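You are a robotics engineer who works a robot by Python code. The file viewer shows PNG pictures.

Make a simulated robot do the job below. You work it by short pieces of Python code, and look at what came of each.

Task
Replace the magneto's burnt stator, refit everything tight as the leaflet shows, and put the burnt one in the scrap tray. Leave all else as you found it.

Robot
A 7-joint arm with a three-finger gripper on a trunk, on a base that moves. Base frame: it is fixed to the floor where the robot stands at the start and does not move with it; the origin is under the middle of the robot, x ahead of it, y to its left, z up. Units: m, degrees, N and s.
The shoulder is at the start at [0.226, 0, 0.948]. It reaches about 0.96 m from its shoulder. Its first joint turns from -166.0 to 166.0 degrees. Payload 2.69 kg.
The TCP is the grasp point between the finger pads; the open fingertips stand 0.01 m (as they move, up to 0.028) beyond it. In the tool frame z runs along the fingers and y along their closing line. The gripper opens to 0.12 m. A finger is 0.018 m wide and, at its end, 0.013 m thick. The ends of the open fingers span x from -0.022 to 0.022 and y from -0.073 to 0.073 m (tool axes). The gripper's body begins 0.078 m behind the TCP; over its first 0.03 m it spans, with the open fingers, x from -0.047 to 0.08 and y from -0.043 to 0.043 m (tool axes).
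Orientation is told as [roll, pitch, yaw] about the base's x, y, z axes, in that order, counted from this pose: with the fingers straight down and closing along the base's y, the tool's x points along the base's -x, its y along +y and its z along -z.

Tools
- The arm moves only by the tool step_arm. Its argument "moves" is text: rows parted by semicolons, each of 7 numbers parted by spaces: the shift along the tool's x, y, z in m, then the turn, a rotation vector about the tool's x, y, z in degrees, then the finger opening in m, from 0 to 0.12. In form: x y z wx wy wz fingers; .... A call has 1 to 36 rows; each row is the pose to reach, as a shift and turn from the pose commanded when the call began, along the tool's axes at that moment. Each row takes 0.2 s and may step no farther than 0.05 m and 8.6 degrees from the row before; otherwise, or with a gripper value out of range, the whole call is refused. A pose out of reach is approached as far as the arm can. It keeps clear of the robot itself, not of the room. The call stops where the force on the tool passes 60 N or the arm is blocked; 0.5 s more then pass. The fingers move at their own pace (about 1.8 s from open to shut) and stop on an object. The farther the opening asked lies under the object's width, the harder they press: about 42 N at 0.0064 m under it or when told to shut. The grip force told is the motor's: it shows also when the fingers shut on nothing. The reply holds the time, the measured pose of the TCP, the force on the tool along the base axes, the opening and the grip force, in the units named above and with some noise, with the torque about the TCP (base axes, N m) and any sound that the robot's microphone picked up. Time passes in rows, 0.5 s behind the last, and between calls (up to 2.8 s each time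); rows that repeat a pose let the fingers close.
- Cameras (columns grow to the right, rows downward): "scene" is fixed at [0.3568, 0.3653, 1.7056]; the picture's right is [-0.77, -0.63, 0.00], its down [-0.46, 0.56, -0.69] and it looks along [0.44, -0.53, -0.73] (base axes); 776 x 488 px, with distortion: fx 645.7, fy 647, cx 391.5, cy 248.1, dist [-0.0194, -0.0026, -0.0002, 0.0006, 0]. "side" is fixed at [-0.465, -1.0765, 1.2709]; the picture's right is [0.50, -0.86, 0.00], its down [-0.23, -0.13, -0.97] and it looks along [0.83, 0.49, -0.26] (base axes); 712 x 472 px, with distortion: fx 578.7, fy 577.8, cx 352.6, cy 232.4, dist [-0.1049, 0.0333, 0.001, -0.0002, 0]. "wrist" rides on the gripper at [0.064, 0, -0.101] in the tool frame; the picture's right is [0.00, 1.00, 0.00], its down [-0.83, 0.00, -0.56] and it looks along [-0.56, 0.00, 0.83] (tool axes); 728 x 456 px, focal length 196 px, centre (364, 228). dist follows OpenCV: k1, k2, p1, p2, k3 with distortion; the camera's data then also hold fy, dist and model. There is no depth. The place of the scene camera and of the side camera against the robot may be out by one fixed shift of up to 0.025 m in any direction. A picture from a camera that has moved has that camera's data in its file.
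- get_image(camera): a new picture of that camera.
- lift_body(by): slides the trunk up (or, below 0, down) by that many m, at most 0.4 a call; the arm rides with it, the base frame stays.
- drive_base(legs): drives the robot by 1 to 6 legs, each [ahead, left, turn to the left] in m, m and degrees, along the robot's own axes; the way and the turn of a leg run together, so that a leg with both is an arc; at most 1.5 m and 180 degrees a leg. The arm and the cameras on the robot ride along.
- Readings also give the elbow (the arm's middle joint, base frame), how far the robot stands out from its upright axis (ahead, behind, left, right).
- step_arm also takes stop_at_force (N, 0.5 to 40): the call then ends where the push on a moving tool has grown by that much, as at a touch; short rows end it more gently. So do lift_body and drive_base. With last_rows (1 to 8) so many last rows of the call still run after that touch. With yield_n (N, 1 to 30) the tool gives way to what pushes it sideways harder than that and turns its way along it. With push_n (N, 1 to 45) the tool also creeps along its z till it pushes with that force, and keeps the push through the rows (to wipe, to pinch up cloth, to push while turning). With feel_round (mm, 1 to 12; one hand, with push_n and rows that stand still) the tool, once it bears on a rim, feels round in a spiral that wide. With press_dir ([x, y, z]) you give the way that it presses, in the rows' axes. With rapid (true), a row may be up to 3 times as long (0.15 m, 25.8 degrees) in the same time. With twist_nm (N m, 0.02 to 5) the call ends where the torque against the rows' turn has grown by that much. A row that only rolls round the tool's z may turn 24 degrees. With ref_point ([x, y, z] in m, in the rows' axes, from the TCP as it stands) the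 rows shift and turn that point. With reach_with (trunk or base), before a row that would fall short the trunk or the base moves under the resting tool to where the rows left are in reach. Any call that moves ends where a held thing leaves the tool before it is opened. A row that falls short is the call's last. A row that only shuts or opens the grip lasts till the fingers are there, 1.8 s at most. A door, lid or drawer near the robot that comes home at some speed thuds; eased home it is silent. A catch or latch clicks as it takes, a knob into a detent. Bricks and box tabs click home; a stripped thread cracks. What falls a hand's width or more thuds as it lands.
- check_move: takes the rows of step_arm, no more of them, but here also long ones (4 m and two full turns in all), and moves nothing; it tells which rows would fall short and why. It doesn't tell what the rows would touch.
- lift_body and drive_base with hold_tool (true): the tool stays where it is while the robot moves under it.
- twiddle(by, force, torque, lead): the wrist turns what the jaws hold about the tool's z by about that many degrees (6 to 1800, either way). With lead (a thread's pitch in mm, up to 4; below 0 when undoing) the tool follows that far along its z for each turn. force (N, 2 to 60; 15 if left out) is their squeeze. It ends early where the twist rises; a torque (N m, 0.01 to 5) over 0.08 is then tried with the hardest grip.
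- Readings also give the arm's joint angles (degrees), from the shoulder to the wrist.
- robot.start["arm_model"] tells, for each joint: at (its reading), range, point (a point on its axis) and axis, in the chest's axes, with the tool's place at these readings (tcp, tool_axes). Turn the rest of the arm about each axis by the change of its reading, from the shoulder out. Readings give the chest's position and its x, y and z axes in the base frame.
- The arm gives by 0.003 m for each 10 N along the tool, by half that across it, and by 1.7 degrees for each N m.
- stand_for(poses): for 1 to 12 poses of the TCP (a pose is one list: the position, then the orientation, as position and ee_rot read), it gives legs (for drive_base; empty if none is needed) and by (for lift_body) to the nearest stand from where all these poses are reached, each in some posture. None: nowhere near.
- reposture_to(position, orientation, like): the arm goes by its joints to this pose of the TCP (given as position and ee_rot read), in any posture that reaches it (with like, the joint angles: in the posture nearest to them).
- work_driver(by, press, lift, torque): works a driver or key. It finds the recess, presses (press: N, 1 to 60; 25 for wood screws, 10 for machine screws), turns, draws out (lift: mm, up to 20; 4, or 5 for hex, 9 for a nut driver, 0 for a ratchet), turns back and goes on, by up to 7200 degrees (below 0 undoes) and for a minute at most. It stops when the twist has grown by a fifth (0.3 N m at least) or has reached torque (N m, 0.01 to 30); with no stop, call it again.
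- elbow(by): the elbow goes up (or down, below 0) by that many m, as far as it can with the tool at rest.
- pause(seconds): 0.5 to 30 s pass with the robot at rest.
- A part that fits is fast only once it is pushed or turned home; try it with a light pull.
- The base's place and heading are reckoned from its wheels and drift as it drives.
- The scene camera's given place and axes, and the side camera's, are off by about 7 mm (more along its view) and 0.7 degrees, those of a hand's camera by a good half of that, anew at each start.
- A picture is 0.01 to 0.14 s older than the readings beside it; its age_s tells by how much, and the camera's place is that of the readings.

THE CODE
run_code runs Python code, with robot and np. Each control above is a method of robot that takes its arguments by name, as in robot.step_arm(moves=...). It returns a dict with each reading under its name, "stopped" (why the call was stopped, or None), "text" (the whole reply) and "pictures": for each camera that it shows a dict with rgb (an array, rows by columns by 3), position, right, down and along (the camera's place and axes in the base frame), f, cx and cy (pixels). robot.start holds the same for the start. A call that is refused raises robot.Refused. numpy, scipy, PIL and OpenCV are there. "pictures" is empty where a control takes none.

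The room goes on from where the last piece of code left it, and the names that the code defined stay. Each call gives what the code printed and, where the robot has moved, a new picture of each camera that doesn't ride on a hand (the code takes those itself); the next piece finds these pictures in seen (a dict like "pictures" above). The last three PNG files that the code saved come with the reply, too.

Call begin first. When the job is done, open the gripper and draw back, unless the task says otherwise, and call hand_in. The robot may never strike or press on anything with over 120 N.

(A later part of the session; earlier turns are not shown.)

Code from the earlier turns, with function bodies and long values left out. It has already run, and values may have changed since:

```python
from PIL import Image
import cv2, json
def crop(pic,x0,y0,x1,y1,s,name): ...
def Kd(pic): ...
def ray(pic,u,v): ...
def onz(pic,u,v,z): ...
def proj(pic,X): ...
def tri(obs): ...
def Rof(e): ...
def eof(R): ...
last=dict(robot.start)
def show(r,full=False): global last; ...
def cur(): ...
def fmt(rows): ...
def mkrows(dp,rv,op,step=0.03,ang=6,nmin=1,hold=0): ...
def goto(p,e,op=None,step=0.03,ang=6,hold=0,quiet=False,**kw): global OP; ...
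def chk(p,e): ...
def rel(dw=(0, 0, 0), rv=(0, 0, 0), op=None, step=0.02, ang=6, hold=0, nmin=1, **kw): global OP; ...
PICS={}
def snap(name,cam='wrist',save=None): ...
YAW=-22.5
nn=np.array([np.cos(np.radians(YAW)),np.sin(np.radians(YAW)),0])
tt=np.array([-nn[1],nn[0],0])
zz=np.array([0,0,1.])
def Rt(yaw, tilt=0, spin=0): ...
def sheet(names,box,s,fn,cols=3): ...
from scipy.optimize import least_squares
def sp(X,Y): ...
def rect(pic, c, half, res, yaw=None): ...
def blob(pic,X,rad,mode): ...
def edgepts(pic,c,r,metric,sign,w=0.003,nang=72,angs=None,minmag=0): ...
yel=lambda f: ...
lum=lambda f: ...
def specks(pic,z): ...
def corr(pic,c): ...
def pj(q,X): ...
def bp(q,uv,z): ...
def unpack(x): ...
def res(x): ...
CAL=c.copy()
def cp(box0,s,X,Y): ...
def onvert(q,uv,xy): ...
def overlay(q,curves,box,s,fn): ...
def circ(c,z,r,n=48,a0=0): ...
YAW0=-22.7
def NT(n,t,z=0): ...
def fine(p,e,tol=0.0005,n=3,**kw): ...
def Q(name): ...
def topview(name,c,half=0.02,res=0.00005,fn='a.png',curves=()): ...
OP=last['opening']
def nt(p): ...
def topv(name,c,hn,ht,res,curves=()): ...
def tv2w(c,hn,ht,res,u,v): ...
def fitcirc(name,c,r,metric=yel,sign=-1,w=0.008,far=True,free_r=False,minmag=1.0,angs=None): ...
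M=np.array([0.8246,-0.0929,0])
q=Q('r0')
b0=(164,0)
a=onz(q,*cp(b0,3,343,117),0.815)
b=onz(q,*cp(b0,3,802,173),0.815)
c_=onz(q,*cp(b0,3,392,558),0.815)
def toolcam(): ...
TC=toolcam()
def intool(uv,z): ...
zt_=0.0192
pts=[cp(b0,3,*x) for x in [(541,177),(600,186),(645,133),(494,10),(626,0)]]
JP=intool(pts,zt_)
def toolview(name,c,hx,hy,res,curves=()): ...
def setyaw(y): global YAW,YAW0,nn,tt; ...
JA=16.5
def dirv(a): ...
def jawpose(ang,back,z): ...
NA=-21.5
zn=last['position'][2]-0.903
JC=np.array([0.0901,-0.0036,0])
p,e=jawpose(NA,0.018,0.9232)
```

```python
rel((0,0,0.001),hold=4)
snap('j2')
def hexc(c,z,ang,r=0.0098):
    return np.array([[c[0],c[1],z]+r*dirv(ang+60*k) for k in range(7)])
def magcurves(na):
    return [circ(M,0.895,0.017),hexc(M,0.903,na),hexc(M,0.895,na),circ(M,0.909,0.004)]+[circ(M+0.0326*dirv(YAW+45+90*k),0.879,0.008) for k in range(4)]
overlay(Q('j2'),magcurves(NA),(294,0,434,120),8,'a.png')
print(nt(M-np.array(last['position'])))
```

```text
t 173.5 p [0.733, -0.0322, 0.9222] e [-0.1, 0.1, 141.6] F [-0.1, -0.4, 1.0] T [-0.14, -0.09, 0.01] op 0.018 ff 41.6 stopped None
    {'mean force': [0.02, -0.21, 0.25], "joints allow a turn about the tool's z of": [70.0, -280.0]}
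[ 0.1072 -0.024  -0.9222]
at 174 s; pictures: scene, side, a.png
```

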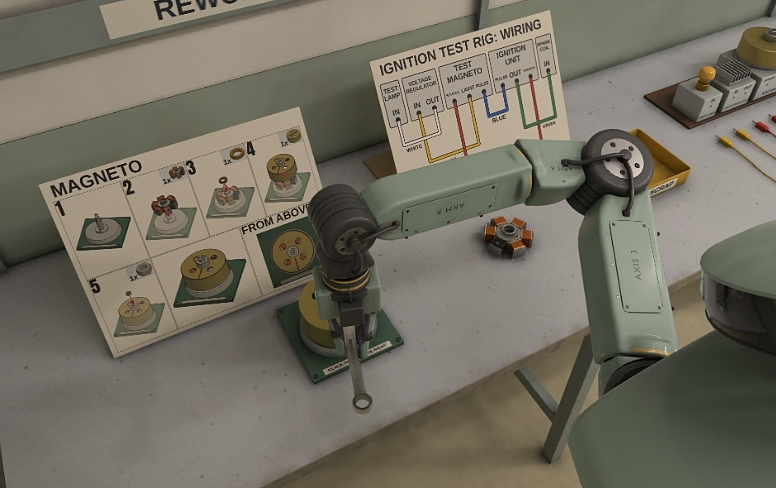

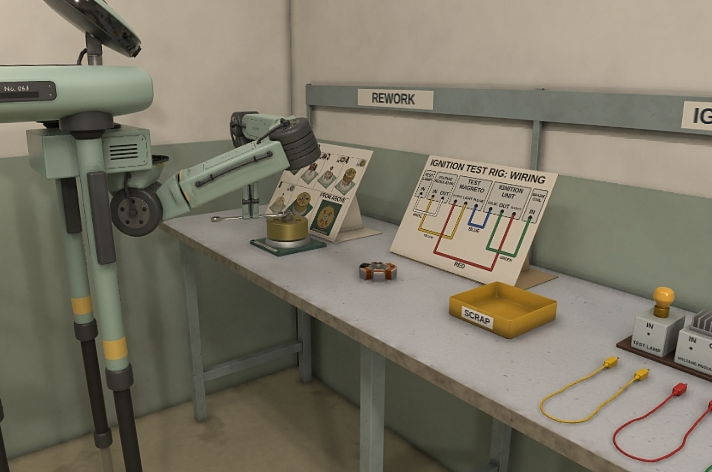

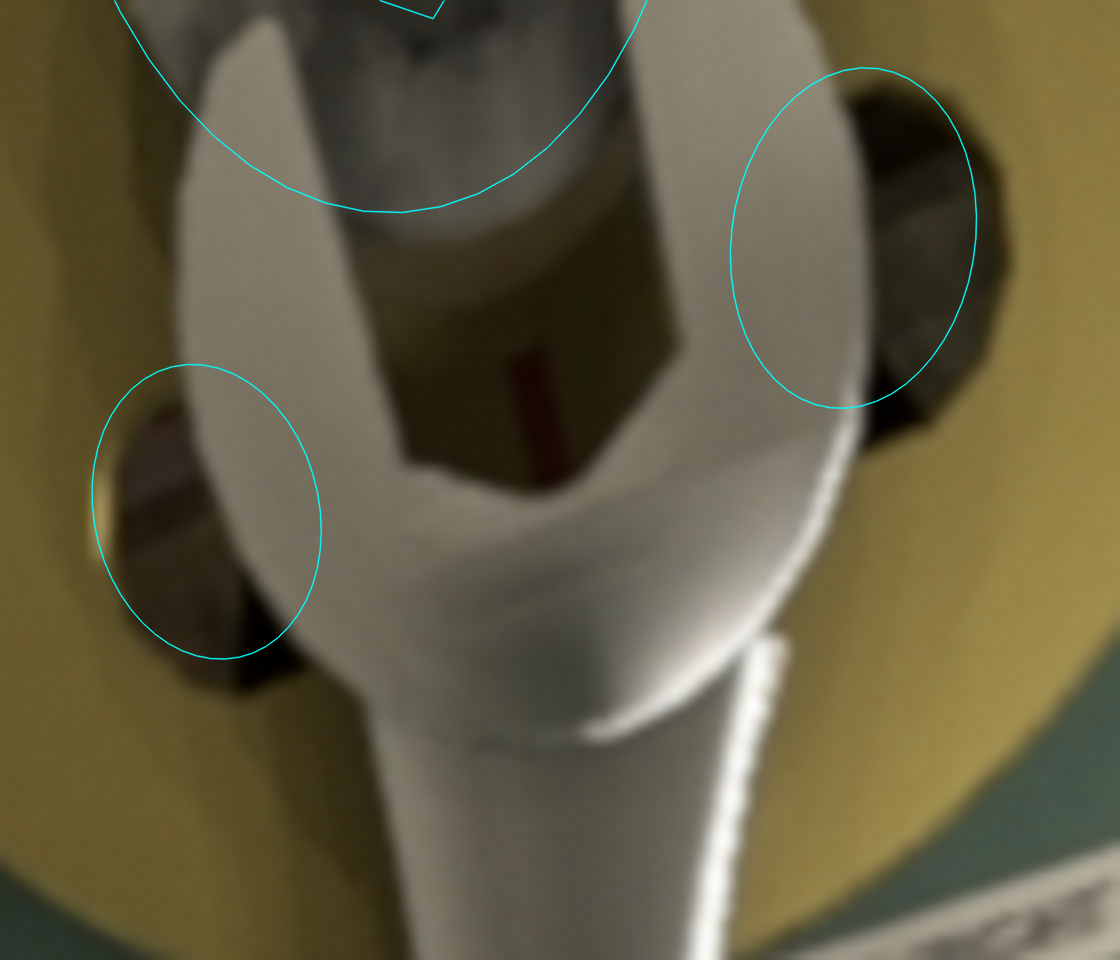

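```python
b0=(294,0)
zh=last['position'][2]-0.895
hub=intool([cp(b0,8,*x) for x in [(350,232),(420,245),(500,228),(570,180),(615,120),(120,0),(150,65),(185,125)]],zh)
s=least_squares(lambda x:np.linalg.norm(hub[:,:2]-x,axis=1)-0.017,[0.11,-0.01],x_scale=0.001); print('hub c',s.x,s.fun)
print('nut corner',intool(cp(b0,8,420,60),zh))
jp=intool([cp(b0,8,*x) for x in [(405,462),(683,345),(292,40),(620,0)]],zt_); print(jp)
jd=np.array([np.cos(np.radians(JA)),-np.sin(np.radians(JA))]); jl=np.array([np.sin(np.radians(JA)),np.cos(np.radians(JA))])
for nme,x in [('hub',s.x),('corner',intool(cp(b0,8,420,60),zh)[0,:2])]+[('j%d'%i,jp[i,:2]) for i in range(4)]:
    print(nme,(x-JC[:2])@jd,(x-JC[:2])@jl)
```

```text
hub c [ 0.1098 -0.0102] [-0.0003 -0.      0.0001  0.0001 -0.0001 -0.0001  0.      0.0002]
nut corner [[ 0.1003 -0.0091  0.0272]]
[[ 0.0822 -0.0102  0.0192]
 [ 0.0873  0.0057  0.0192]
 [ 0.099  -0.0152  0.0192]
 [ 0.1004  0.0019  0.0192]]
hub 0.02080946151897428 -0.0007433883486372182
corner 0.01136848054902604 -0.0023406445482149906
j0 -0.005658040802536019 -0.008566646874671218
j1 -0.005348864108759492 0.008130370371944596
j2 0.011802493105644723 -0.008592717113788272
j3 0.00833104175409717 0.008184892676709141
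at 174 s; pictures: none, as the robot has not moved
```

```python
def trel(d,rv=(0,0,0),step=0.001,ang=6,hold=2,**kw):
    rows=mkrows(np.array(d,float),np.array(rv,float),OP,step,ang,1,hold)
    r=robot.step_arm(moves=fmt(rows),**kw); globals()['last']=r
    R=Rof(r['ee_rot']); F=np.array(r.get('mean force',r['force']))
    print('p',r['position'],'e',r['ee_rot'],'Ftool',np.round(R.T@F,1),'Ttool',np.round(R.T@np.array(r['torque']),2),'op',r['opening'],'STOP' if r['stopped'] else '',{k:v for k,v in r.items() if 'sound' in k or 'heard' in k or 'micro' in k})
    return r
jd3=np.r_[jd,0]; jl3=np.r_[jl,0]
trel(-0.0005*jl3+[0,0,-0.0007],hold=3)
ims=[]
for i in range(4):
    r=trel(0.002*jd3,stop_at_force=6,hold=3)
    snap('k%d'%i); ims.append('k%d'%i)
    if r['stopped']: break
sheet(ims,(304,0,414,90),4,'a.png',4)
```

```text
p [0.7321, -0.032, 0.9245] e [-0.2, -0.2, 141.6] Ftool [-0.2 -0.2  1.1] Ttool [ 0.02 -0.01  0.03] op 0.018  {}
p [0.7332, -0.033, 0.9236] e [-0.1, -0.3, 141.7] Ftool [-0.8  1.3  0.7] Ttool [-0.06  0.05  0.17] op 0.018  {}
p [0.7336, -0.0331, 0.9238] e [0.2, -0.3, 141.6] Ftool [-5.6  2.9 -0.1] Ttool [-0.08 -0.02  0.25] op 0.018  {}
p [0.7349, -0.0321, 0.9233] e [0.2, -0.5, 141.4] Ftool [-8.3  3.9  0. ] Ttool [-0.08 -0.04  0.42] op 0.018  {}
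p [0.7395, -0.0353, 0.9245] e [0.0, -0.3, 141.5] Ftool [1.  2.1 1.4] Ttool [-0.08  0.05  0.23] op 0.018  {}
at 179 s; pictures: scene, side, a.png
```

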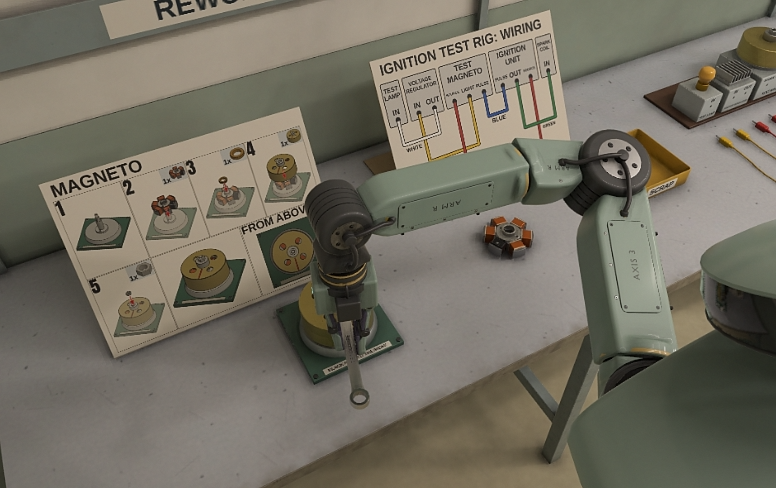

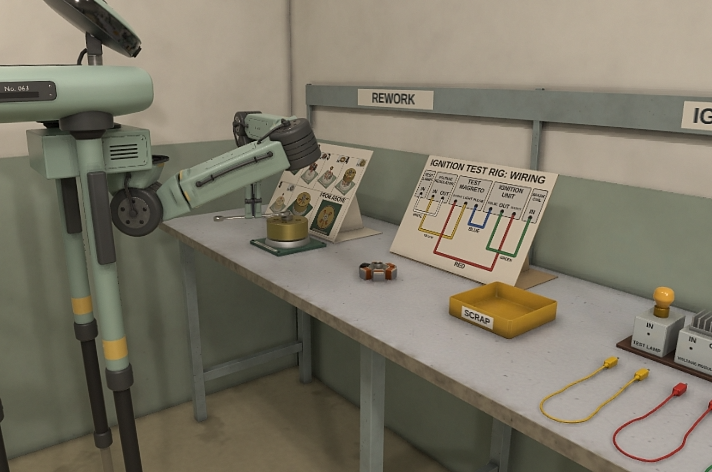

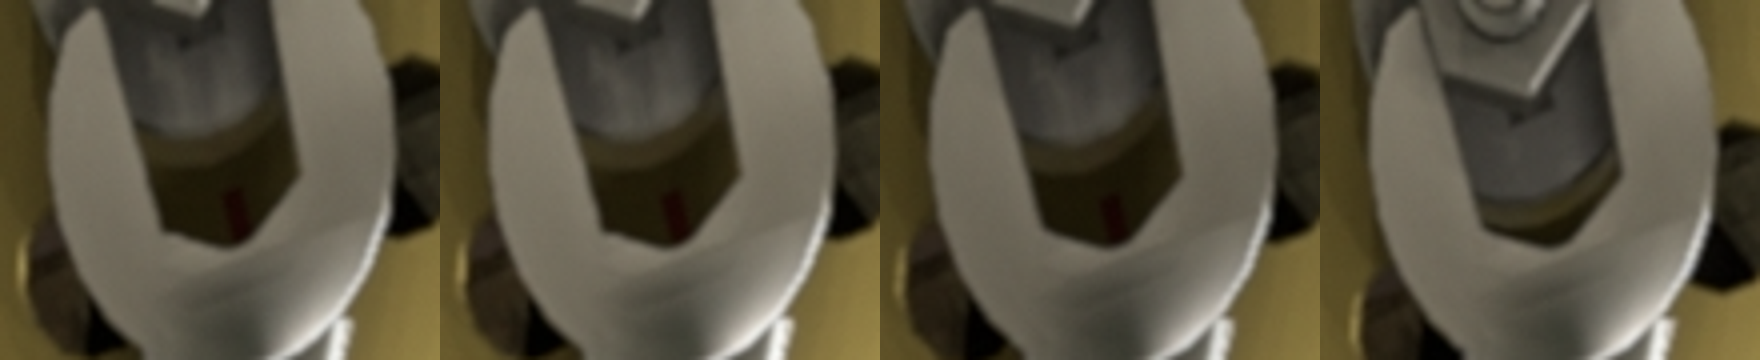

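```python
trel(0.0006*jl3,hold=2)
ims=[]
for i in range(8):
    r=trel(0.002*jd3,stop_at_force=6,hold=3)
    snap('k%d'%i); ims.append('k%d'%i)
    F=Rof(r['ee_rot']).T@np.array(r.get('mean force',r['force']))
    if r['stopped'] or F@jd3<-4: break
sheet(ims,(304,0,414,90),4,'a.png',4)
```

```text
p [0.7395, -0.0353, 0.9245] e [0.0, -0.2, 141.5] Ftool [1.7 2.4 1.7] Ttool [-0.12  0.03  0.23] op 0.018  {}
p [0.7411, -0.0356, 0.9231] e [0.0, -0.3, 141.5] Ftool [0.2 2.7 1. ] Ttool [-0.05  0.03  0.2 ] op 0.018  {}
p [0.7436, -0.0372, 0.9222] e [0.0, -0.3, 141.5] Ftool [-0.1  2.6  0.7] Ttool [-0.1   0.05  0.2 ] op 0.018  {}
p [0.7443, -0.037, 0.9224] e [-0.1, -0.3, 141.6] Ftool [0.  2.2 1. ] Ttool [-0.08  0.03  0.21] op 0.018  {}
p [0.7467, -0.0378, 0.922] e [-0.1, -0.2, 141.6] Ftool [0.2 2.2 0.7] Ttool [-0.04  0.02  0.2 ] op 0.018  {}
p [0.7487, -0.0387, 0.9226] e [-0.1, -0.3, 141.6] Ftool [0.2 1.5 0.8] Ttool [-0.06  0.06  0.13] op 0.018  {}
p [0.7497, -0.0396, 0.9226] e [0.0, -0.4, 141.7] Ftool [-0.9  2.6  1.3] Ttool [-0.12 -0.02  0.2 ] op 0.018  {}
p [0.7498, -0.0396, 0.9227] e [0.0, -0.5, 141.7] Ftool [-6.   3.3  0.3] Ttool [-0.07 -0.03  0.25] op 0.018  {}
at 188 s; pictures: scene, side, a.png
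```

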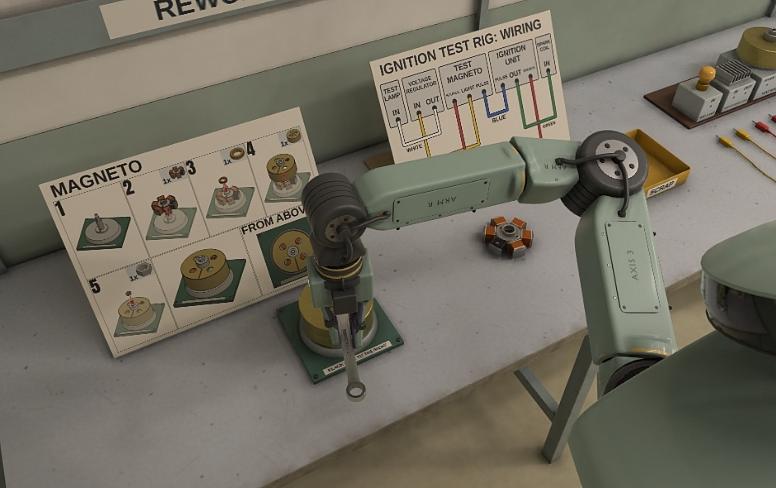

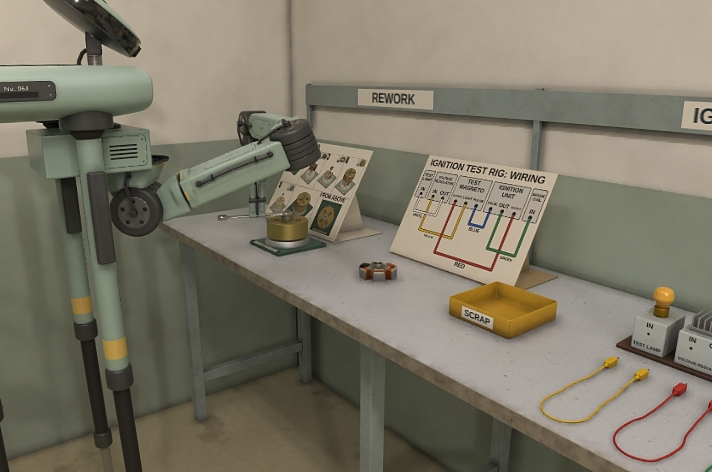

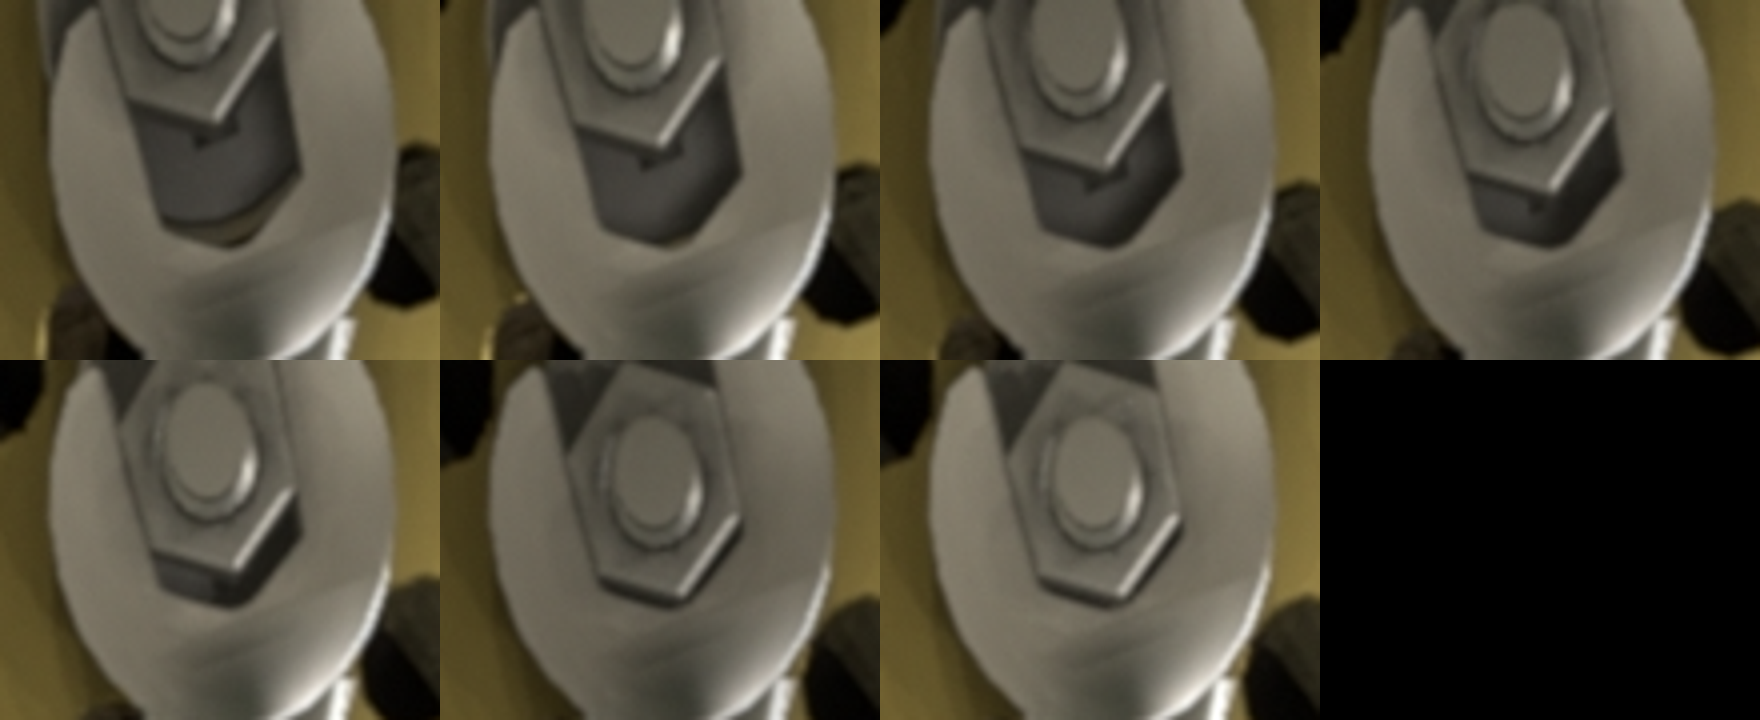

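```python
REF=intool(cp((304,0),4,218,115),last['position'][2]-0.909)[0]; print(REF)
REF=[float(REF[0]),float(REF[1]),0.022]
trel(-0.0007*jd3+0.0006*jl3,hold=2)
def tnut(r):
    R=Rof(r['ee_rot']); F=R.T@np.array(r['force']); T=R.T@np.array(r['torque'])
    Fm=R.T@np.array(r.get('mean force',r['force']))
    return (T-np.cross(REF,Fm))[2]
def swing(a,d=(0,0,0),ang=1,**kw):
    r=trel(d,(0,0,a),ang=ang,hold=3,ref_point=REF,**kw); print('     T about nut %.2f'%tnut(r)); return r
ims=[]
for i in range(4):
    r=swing(-2); snap('k%d'%i); ims.append('k%d'%i)
    if r['stopped'] or abs(tnut(r))>4: break
sheet(ims,(294,0,434,330),3,'a.png',4)
```

```text
[ 0.0908 -0.0035  0.0137]
p [0.7498, -0.0396, 0.9227] e [0.0, -0.5, 141.7] Ftool [-5.8  3.2  0.8] Ttool [-0.11 -0.08  0.27] op 0.018  {}
p [0.7472, -0.0419, 0.9233] e [0.1, -0.3, 143.7] Ftool [-3.7  1.9  1.5] Ttool [-0.07 -0.07  0.15] op 0.018  {}
     T about nut -0.01
p [0.746, -0.0453, 0.923] e [0.3, -0.5, 145.3] Ftool [-4.5  0.7  0.5] Ttool [-0.   -0.12  0.37] op 0.018  {}
     T about nut 0.32
p [0.7455, -0.0458, 0.923] e [-0.2, -0.2, 146.4] Ftool [-2.8 -7.2  0.9] Ttool [ 0.09 -0.08  0.96] op 0.0186  {}
     T about nut 1.63
p [0.7446, -0.0467, 0.9238] e [-0.7, -0.1, 148.2] Ftool [ -4.3 -10.5   1.8] Ttool [ 0.18 -0.05  0.99] op 0.0188  {}
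     T about nut 1.95
at 193 s; pictures: scene, side, a.png
```

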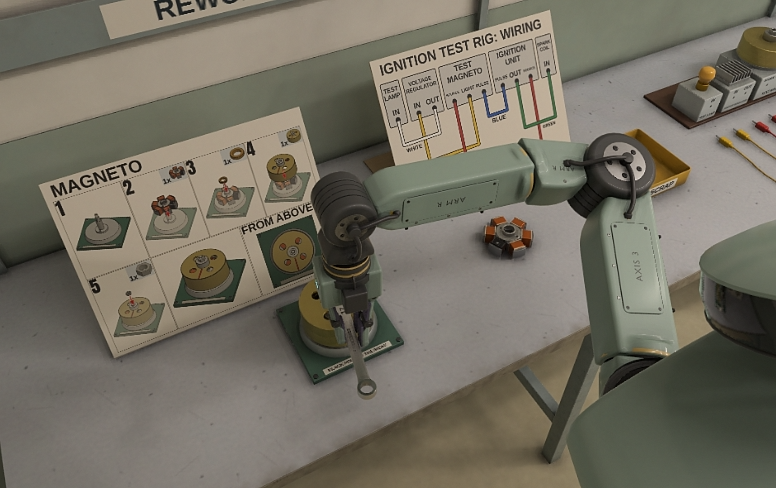

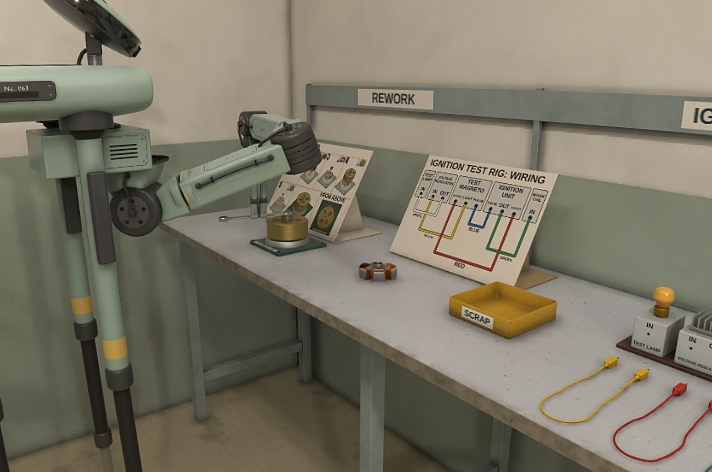

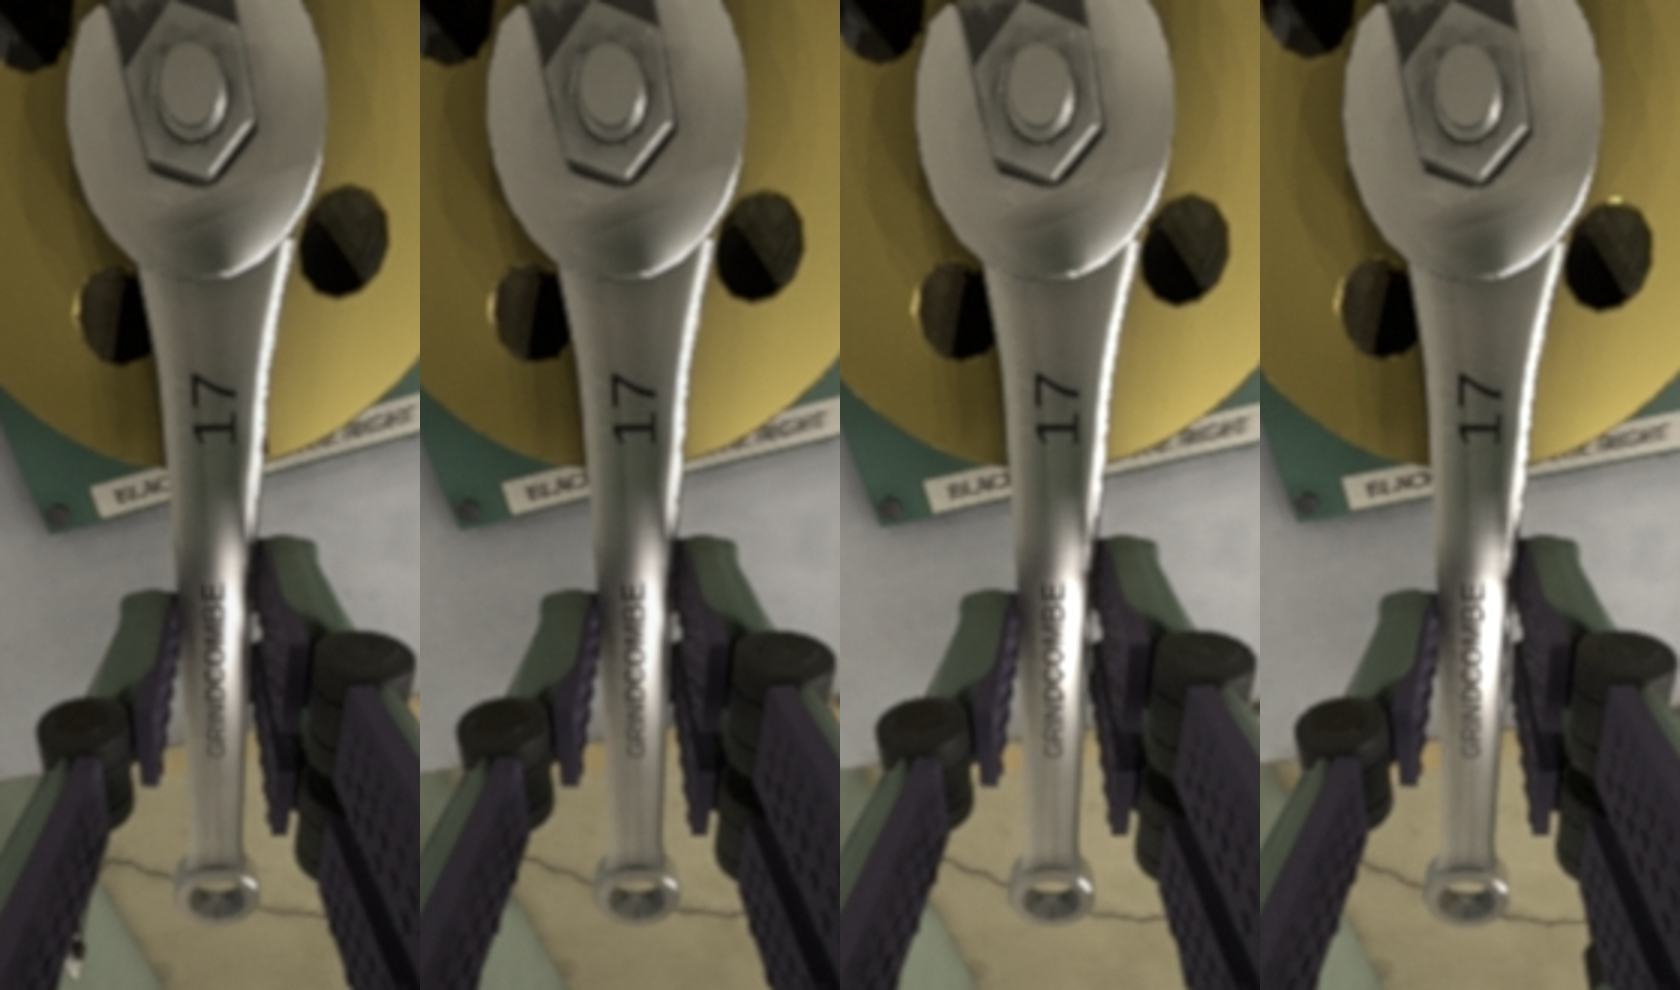

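```python
ims=[]
for i in range(4):
    r=swing(-1.5,d=(0,0.0006,0),ang=0.5); snap('k%d'%i); ims.append('k%d'%i)
    if r['stopped'] or abs(tnut(r))>4: break
sheet(ims,(294,0,434,330),3,'a.png',4)
```

```text
p [0.7443, -0.05, 0.9239] e [-0.5, -0.3, 150.1] Ftool [ -3.4 -11.8   1.8] Ttool [ 0.25 -0.07  0.91] op 0.0188  {}
     T about nut 1.99
p [0.7432, -0.0515, 0.9239] e [-0.7, -0.1, 151.1] Ftool [ -5.6 -12.8  -0.3] Ttool [ 0.23 -0.05  0.81] op 0.0188  {}
     T about nut 1.99
p [0.7423, -0.0537, 0.9231] e [-0.7, -0.3, 153.2] Ftool [ -5.2 -12.9   1.7] Ttool [ 0.24 -0.08  0.81] op 0.0188  {}
     T about nut 2.00
p [0.7401, -0.0568, 0.9231] e [-0.7, -0.1, 154.7] Ftool [ -4.1 -12.9   1.4] Ttool [ 0.31 -0.03  0.63] op 0.0181  {}
     T about nut 1.82
at 199 s; pictures: scene, side, a.png
```

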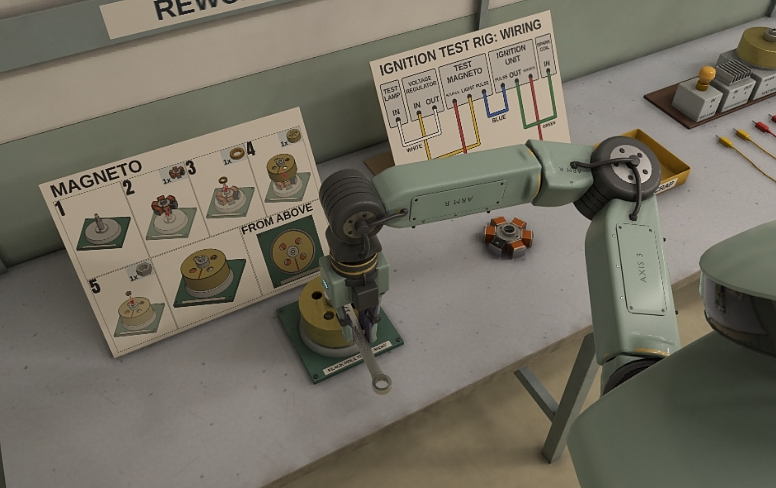

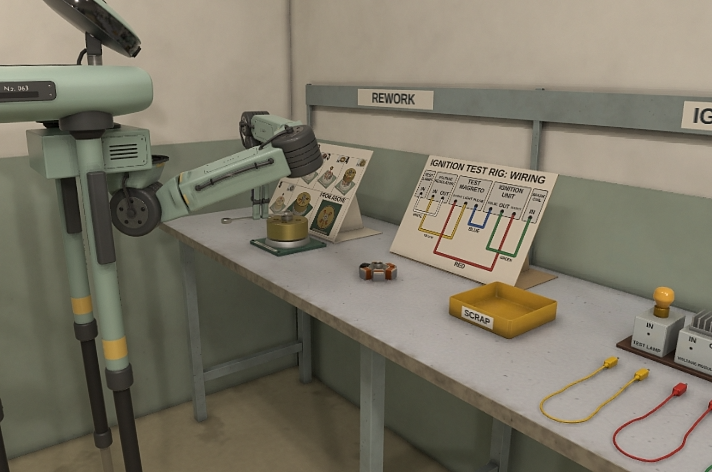

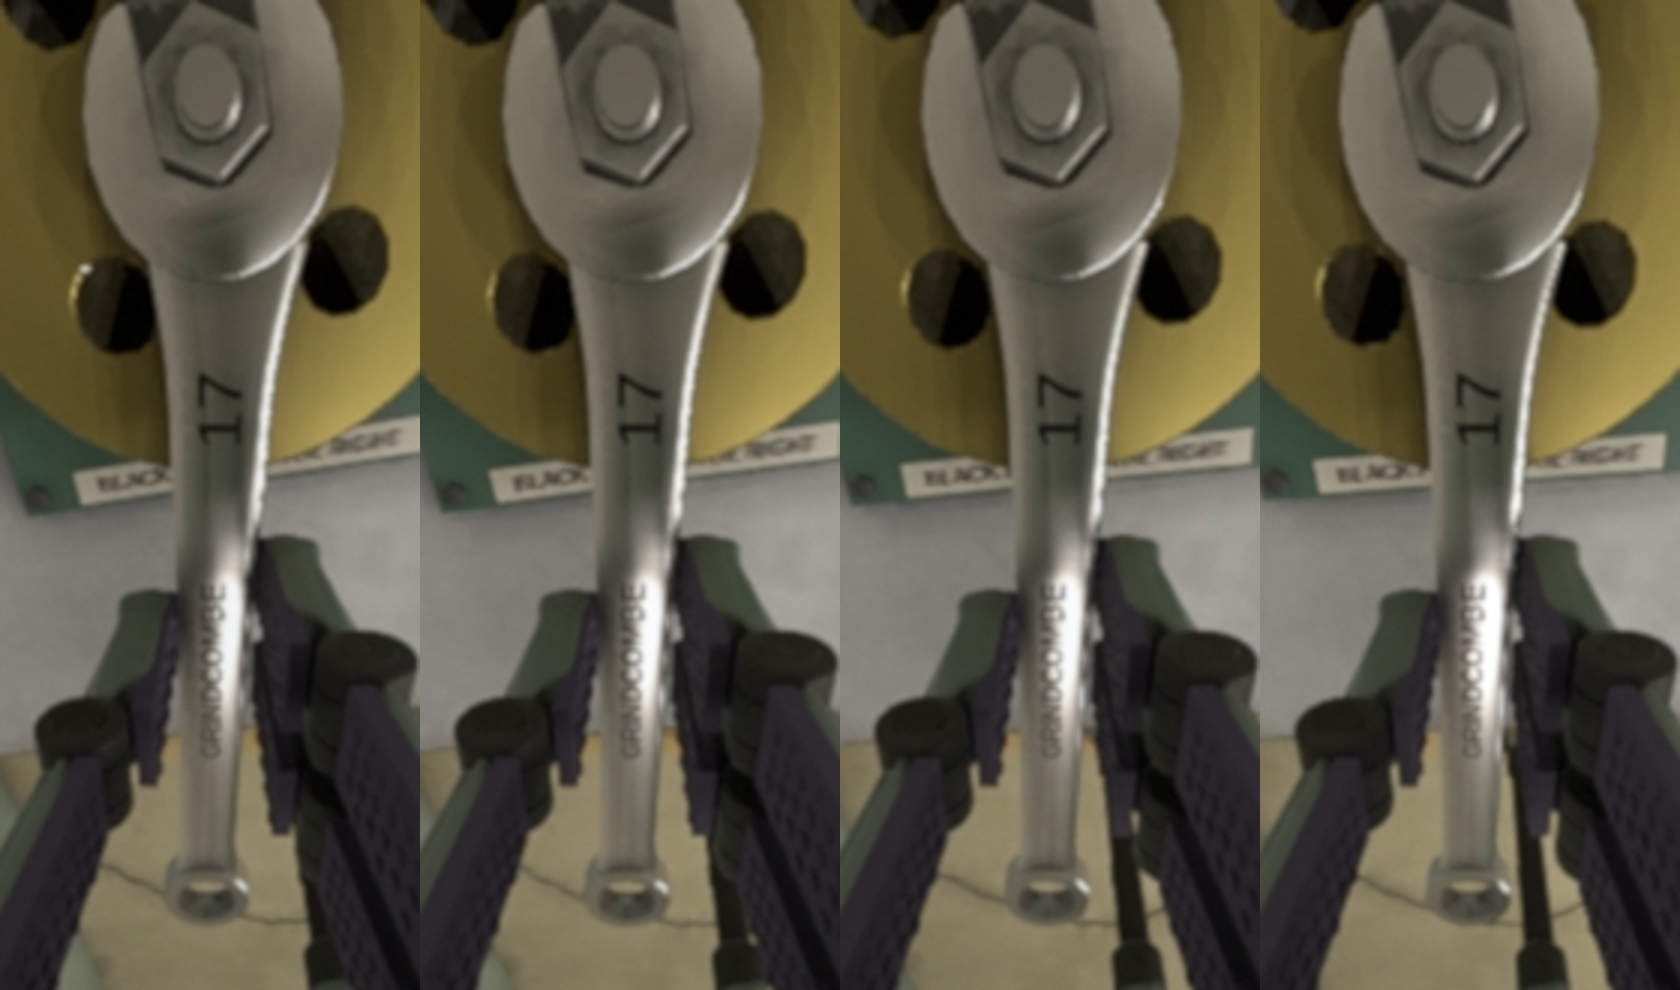

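```python
ims=[]; LOG=[]
for i in range(12):
    R=cur()[1]; F=R.T@np.array(last['mean force']); T=R.T@np.array(last['torque'])
    # keep the twist in the grip near a third of the nut torque, and a light push into the jaw
    dy=float(np.clip((T[2]-0.35*tnut(last))*0.002,-0.0008,0.0008)); dx=float(np.clip((F[0]+3)*0.0002,-0.0005,0.0005))
    r=swing(-4,d=(dx,dy,0),ang=1); snap('k%d'%i); ims.append('k%d'%i); LOG.append((r['ee_rot'][2],tnut(r)))
    if r['stopped'] or abs(tnut(r))>4: break
sheet(ims,(304,0,414,90),4,'a.png',4)
```

```text
p [0.7383, -0.0631, 0.9229] e [-0.7, -0.2, 159.0] Ftool [-3.1 -9.7  1.2] Ttool [ 0.23 -0.05  0.5 ] op 0.0181  {}
     T about nut 1.39
p [0.7354, -0.0702, 0.9238] e [-0.5, -0.2, 163.5] Ftool [-3.1 -6.7  0.7] Ttool [ 0.25 -0.09  0.38] op 0.0181  {}
     T about nut 1.00
p [0.735, -0.0777, 0.9235] e [-0.3, -0.3, 167.7] Ftool [-2.1 -4.   0.7] Ttool [ 0.27 -0.01  0.17] op 0.0181  {}
     T about nut 0.54
p [0.7325, -0.0859, 0.9231] e [-0.3, -0.3, 172.4] Ftool [-2.8 -2.4  0.3] Ttool [ 0.08  0.05 -0.15] op 0.0181  {}
     T about nut 0.08
p [0.7332, -0.0917, 0.923] e [-0.4, -0.3, 176.5] Ftool [-1.4 -2.7  0.8] Ttool [ 0.08  0.01 -0.28] op 0.0181  {}
     T about nut -0.03
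p [0.734, -0.0979, 0.9232] e [-0.3, -0.1, 180.0] Ftool [-1.5 -0.8  0.4] Ttool [ 0.06  0.03 -0.16] op 0.0181  {}
     T about nut -0.08
p [0.7337, -0.1038, 0.9233] e [-0.3, -0.1, -176.0] Ftool [-1.9 -1.8  0.4] Ttool [ 0.04  0.   -0.15] op 0.0181  {}
     T about nut 0.02
p [0.7343, -0.1095, 0.9224] e [-0.4, -0.2, -171.7] Ftool [-1.4 -2.2  0.9] Ttool [ 0.1   0.04 -0.19] op 0.0181  {}
     T about nut 0.01
p [0.7362, -0.1154, 0.9241] e [-0.2, -0.6, -167.7] Ftool [-3.4 -1.   1.7] Ttool [ 0.   -0.11 -0.11] op 0.0181  {}
     T about nut -0.00
p [0.7384, -0.1223, 0.9228] e [-0.1, -0.2, -164.0] Ftool [-1.9 -0.7  1.5] Ttool [ 0.01 -0.07 -0.05] op 0.0181  {}
     T about nut 0.02
p [0.7419, -0.1285, 0.9243] e [-0.2, -0.7, -160.1] Ftool [-2.7 -0.6  1.9] Ttool [ 0.04 -0.12 -0.06] op 0.0181  {}
     T about nut 0.01
p [0.7421, -0.1338, 0.9235] e [0.0, -0.5, -156.1] Ftool [-3.2 -0.4  1.7] Ttool [ 0.06 -0.08 -0.06] op 0.0181  {}
     T about nut -0.02
at 217 s; pictures: scene, side, a.png
```

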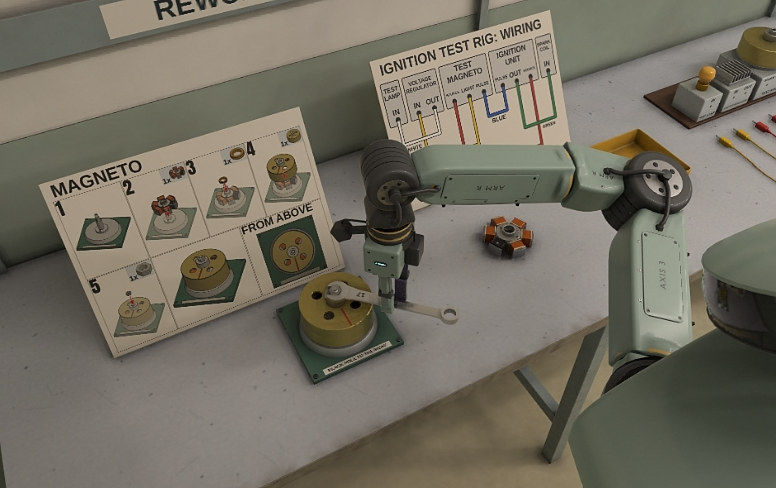

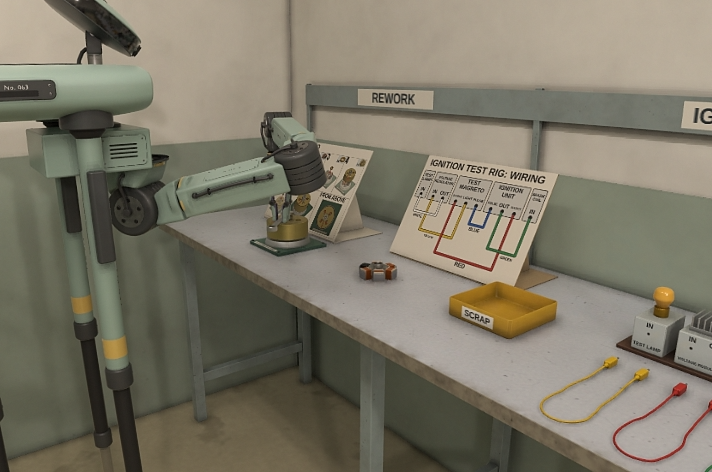

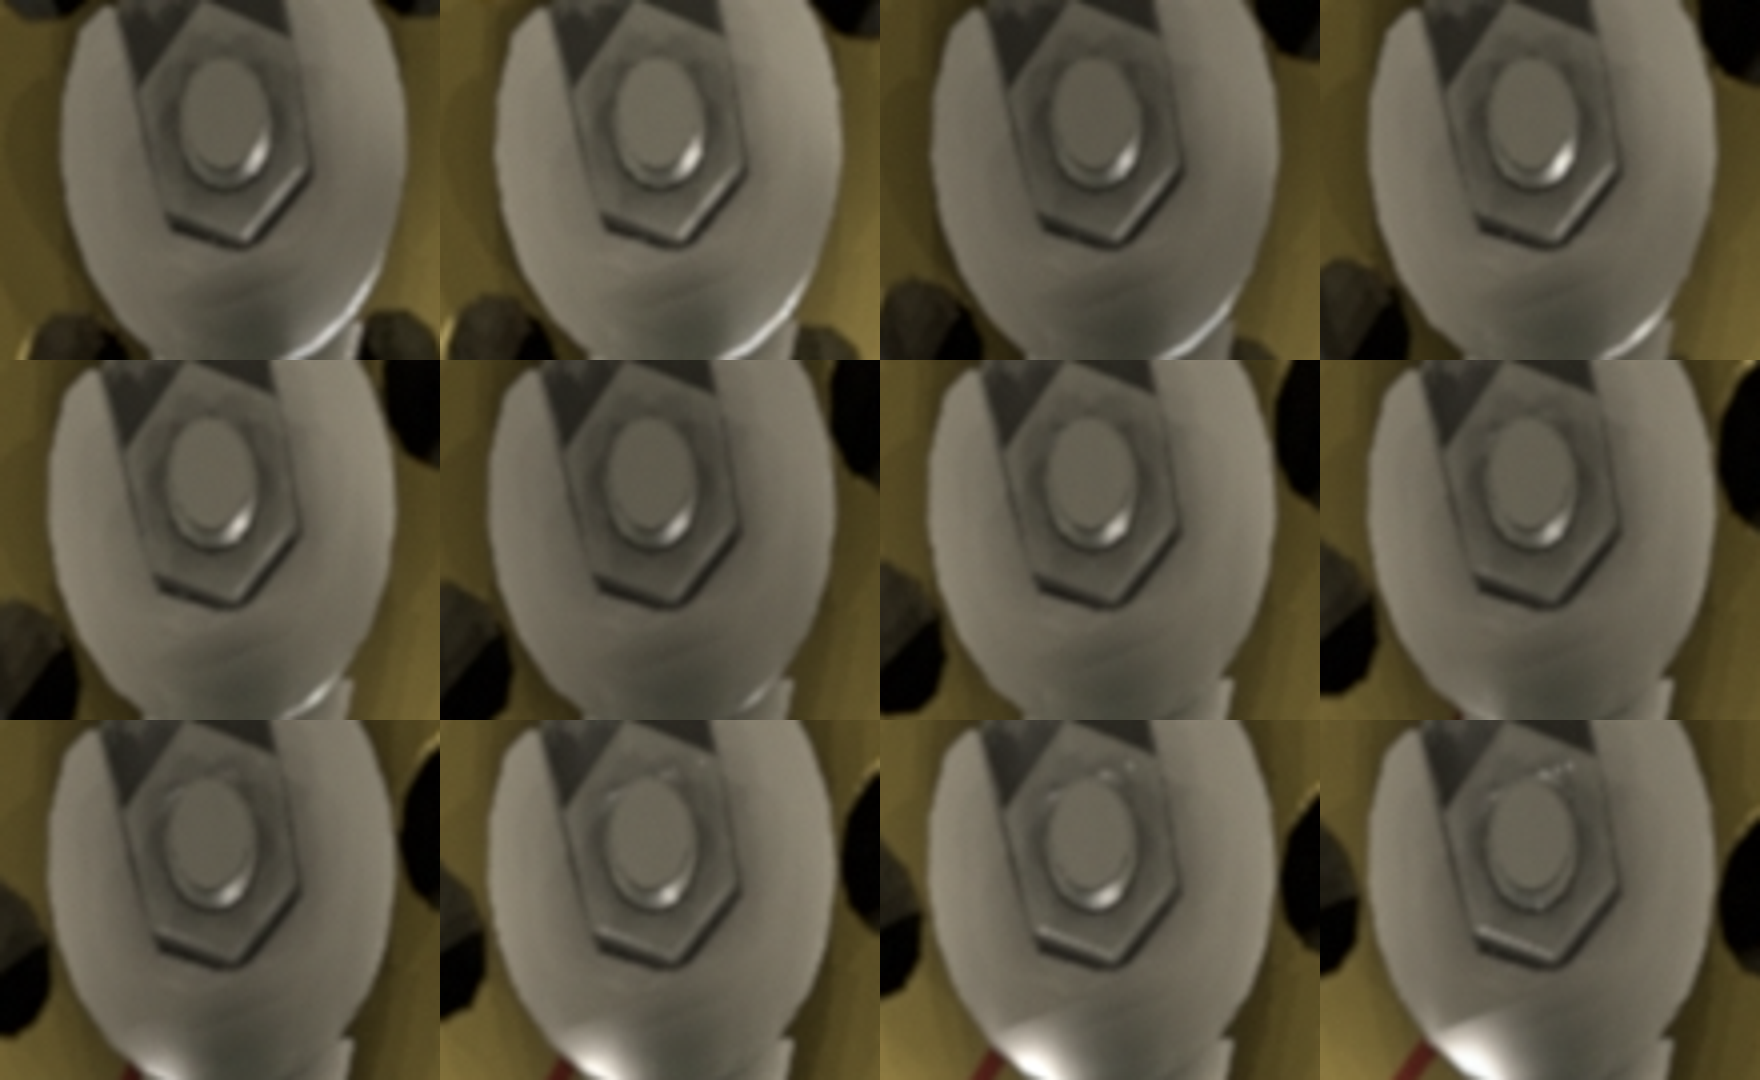

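```python
NA=last['ee_rot'][2]+180+JA; print('nut corner dir',NA)
trel(-0.028*jd3+np.array([0,0,-0.0005]),step=0.002,stop_at_force=10)
rel((0,0,0.05),step=0.01)
PS=NT(0.675,0.44); YP=YAW-90
goto(NT(0.68,0.25,0.98),[0,0,YP],quiet=True)
goto(PS+zz*0.87,[0,0,YP],hold=2)
snap('ps0'); crop(PICS['ps0'],0,0,728,456,2,'a.png')
```

```text
nut corner dir 40.400000000000006
p [0.7222, -0.1517, 0.9222] e [0.0, -0.3, -156.1] Ftool [ 0.1 -0.4  1.2] Ttool [ 0.   -0.01 -0.01] op 0.0181  {}
t 221.7 p [0.7219, -0.1516, 0.9737] e [0.0, -0.3, -156.1] F [0.4, 0.2, -0.6] T [-0.02, 0.01, 0.0] op 0.0181 ff 41.9 stopped None
    {"joints allow a turn about the tool's z of": [150.0, -200.0]}
t 225.8 p [0.7862, 0.1707, 0.8691] e [-0.1, 0.0, -111.0] F [-0.9, -0.1, -0.4] T [-0.04, 0.01, -0.04] op 0.0181 ff 41.8 stopped None
    {'mean force': [0.59, 0.37, -1.65], "joints allow a turn about the tool's z of": [170.0, -180.0]}
at 226 s; pictures: scene, side, a.png
```

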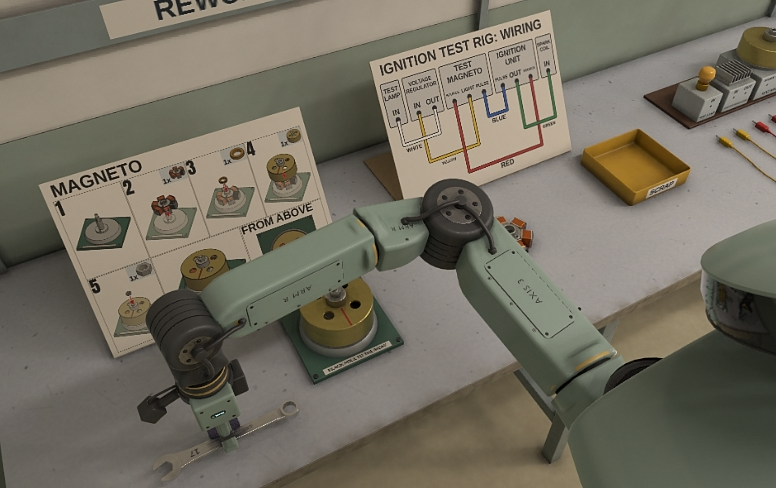

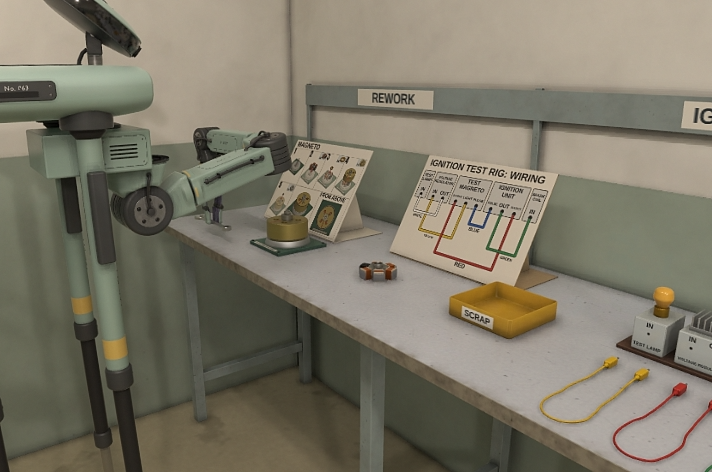

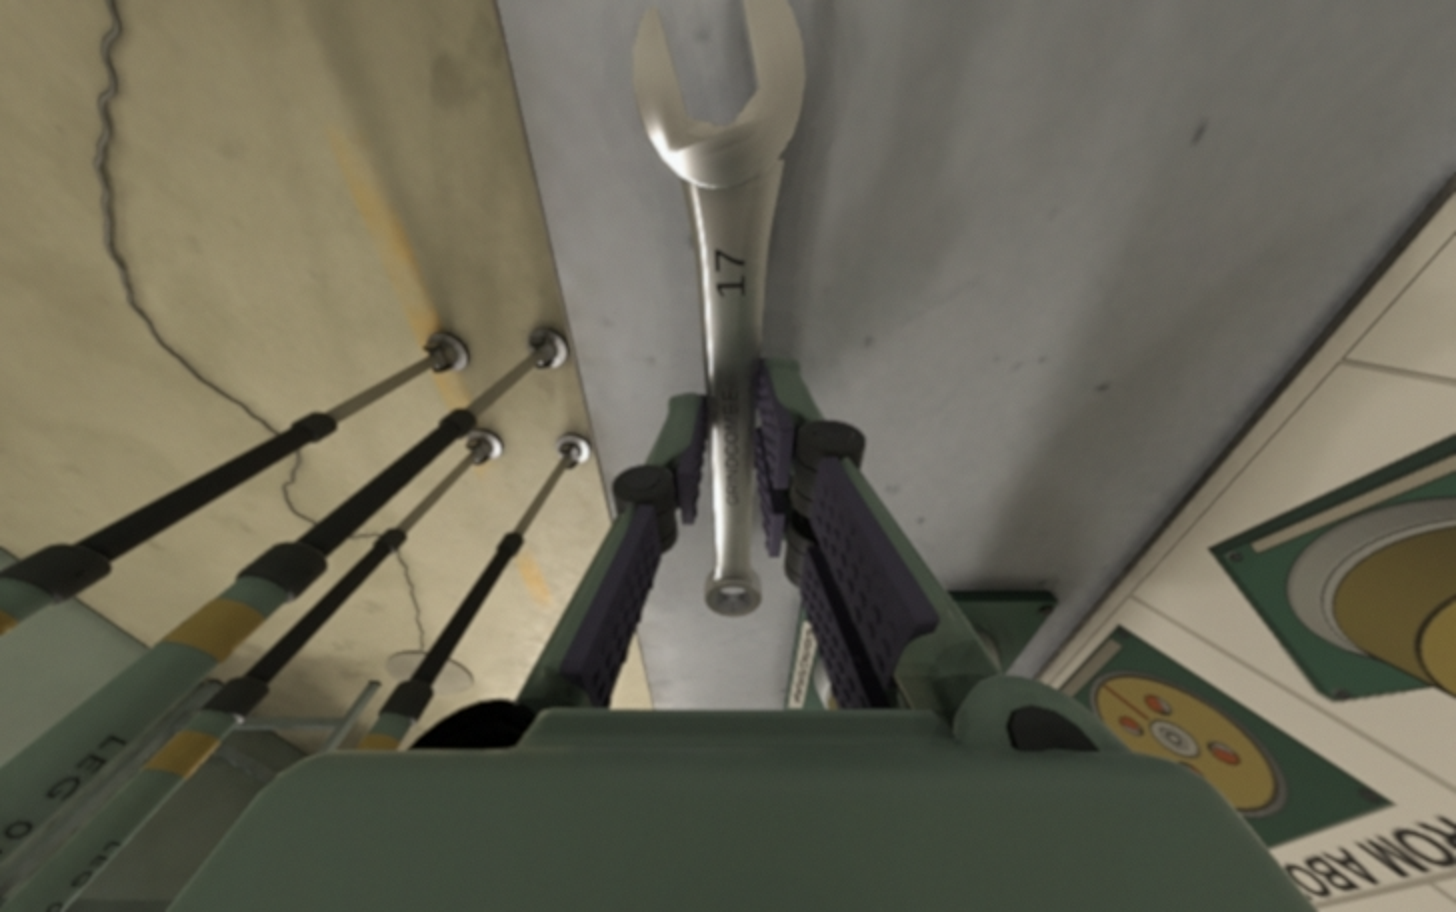

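```python
goto(PS+zz*0.836,[0,0,YP],step=0.006,quiet=True)
rel((0,0,-0.012),step=0.001,stop_at_force=3)
PSdown=np.array(last['position'])
rel(op=0.032,hold=4)
snap('ps1')
rel((0,0,0.15),step=0.02)
YN=NA-180   # camera on a corner direction, fingers on flats
print(YN)
goto(M+zz*0.98,[0,0,YN],quiet=True)
goto(M+zz*0.935,[0,0,YN],op=0.03,step=0.01,hold=3)
snap('u0')
print(fitcirc('u0',M+0.879*zz,0.0597,w=0.004))
def tcirc(c,z,r,n=48,a0=0):
    a=np.radians(a0)+np.arange(n+1)*2*np.pi/n
    return np.stack([c[0]+r*np.cos(a),c[1]+r*np.sin(a),np.full(n+1,z)],1)
zn=last['position'][2]-0.903
Image.fromarray(toolview('u0',(0,0,zn),0.025,0.025,0.00005,[tcirc((0,0),zn,0.0098,6)])).save('a.png')
```

```text
t 229.9 p [0.7884, 0.1704, 0.8301] e [-0.2, -0.3, -111.0] F [-0.6, 0.9, 2.3] T [-0.17, 0.03, -0.05] op 0.0181 ff 42.1 stopped stopped in row 10: the force on the tool changed by as much as was asked; the commanded pose now lies on the row's line, as far along as the tool got
    {"joints allow a turn about the tool's z of": [170.0, -180.0], 'stopped in row 10': "the force on the tool changed by as much as was asked; the commanded pose now lies on the row's line, as far along as the tool got"}
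t 231.5 p [0.7884, 0.1704, 0.8301] e [0.1, 0.1, -111.0] F [-0.4, -0.2, 0.1] T [0.0, 0.0, -0.03] op 0.0324 ff 0.0 stopped None
    {'mean force': [-0.18, 0.27, 0.14], "joints allow a turn about the tool's z of": [170.0, -180.0]}
t 233.6 p [0.7881, 0.1703, 0.9799] e [0.1, 0.2, -110.9] F [0.1, 0.8, -0.5] T [-0.01, -0.01, 0.0] op 0.0324 ff 0.0 stopped None
    {"joints allow a turn about the tool's z of": [170.0, -180.0]}
-139.6
t 237.7 p [0.8257, -0.0922, 0.9363] e [0.0, -0.2, -140.0] F [-0.3, 0.4, 0.1] T [0.0, -0.01, 0.0] op 0.0299 ff 0.1 stopped None
    {'mean force': [0.23, -0.43, -0.02], "joints allow a turn about the tool's z of": [170.0, -180.0]}
(array([ 0.8237, -0.0929,  0.879 ]), 0.0597, 50, np.float64(0.00019428086948424308))
at 238 s; pictures: scene, side, a.png
```

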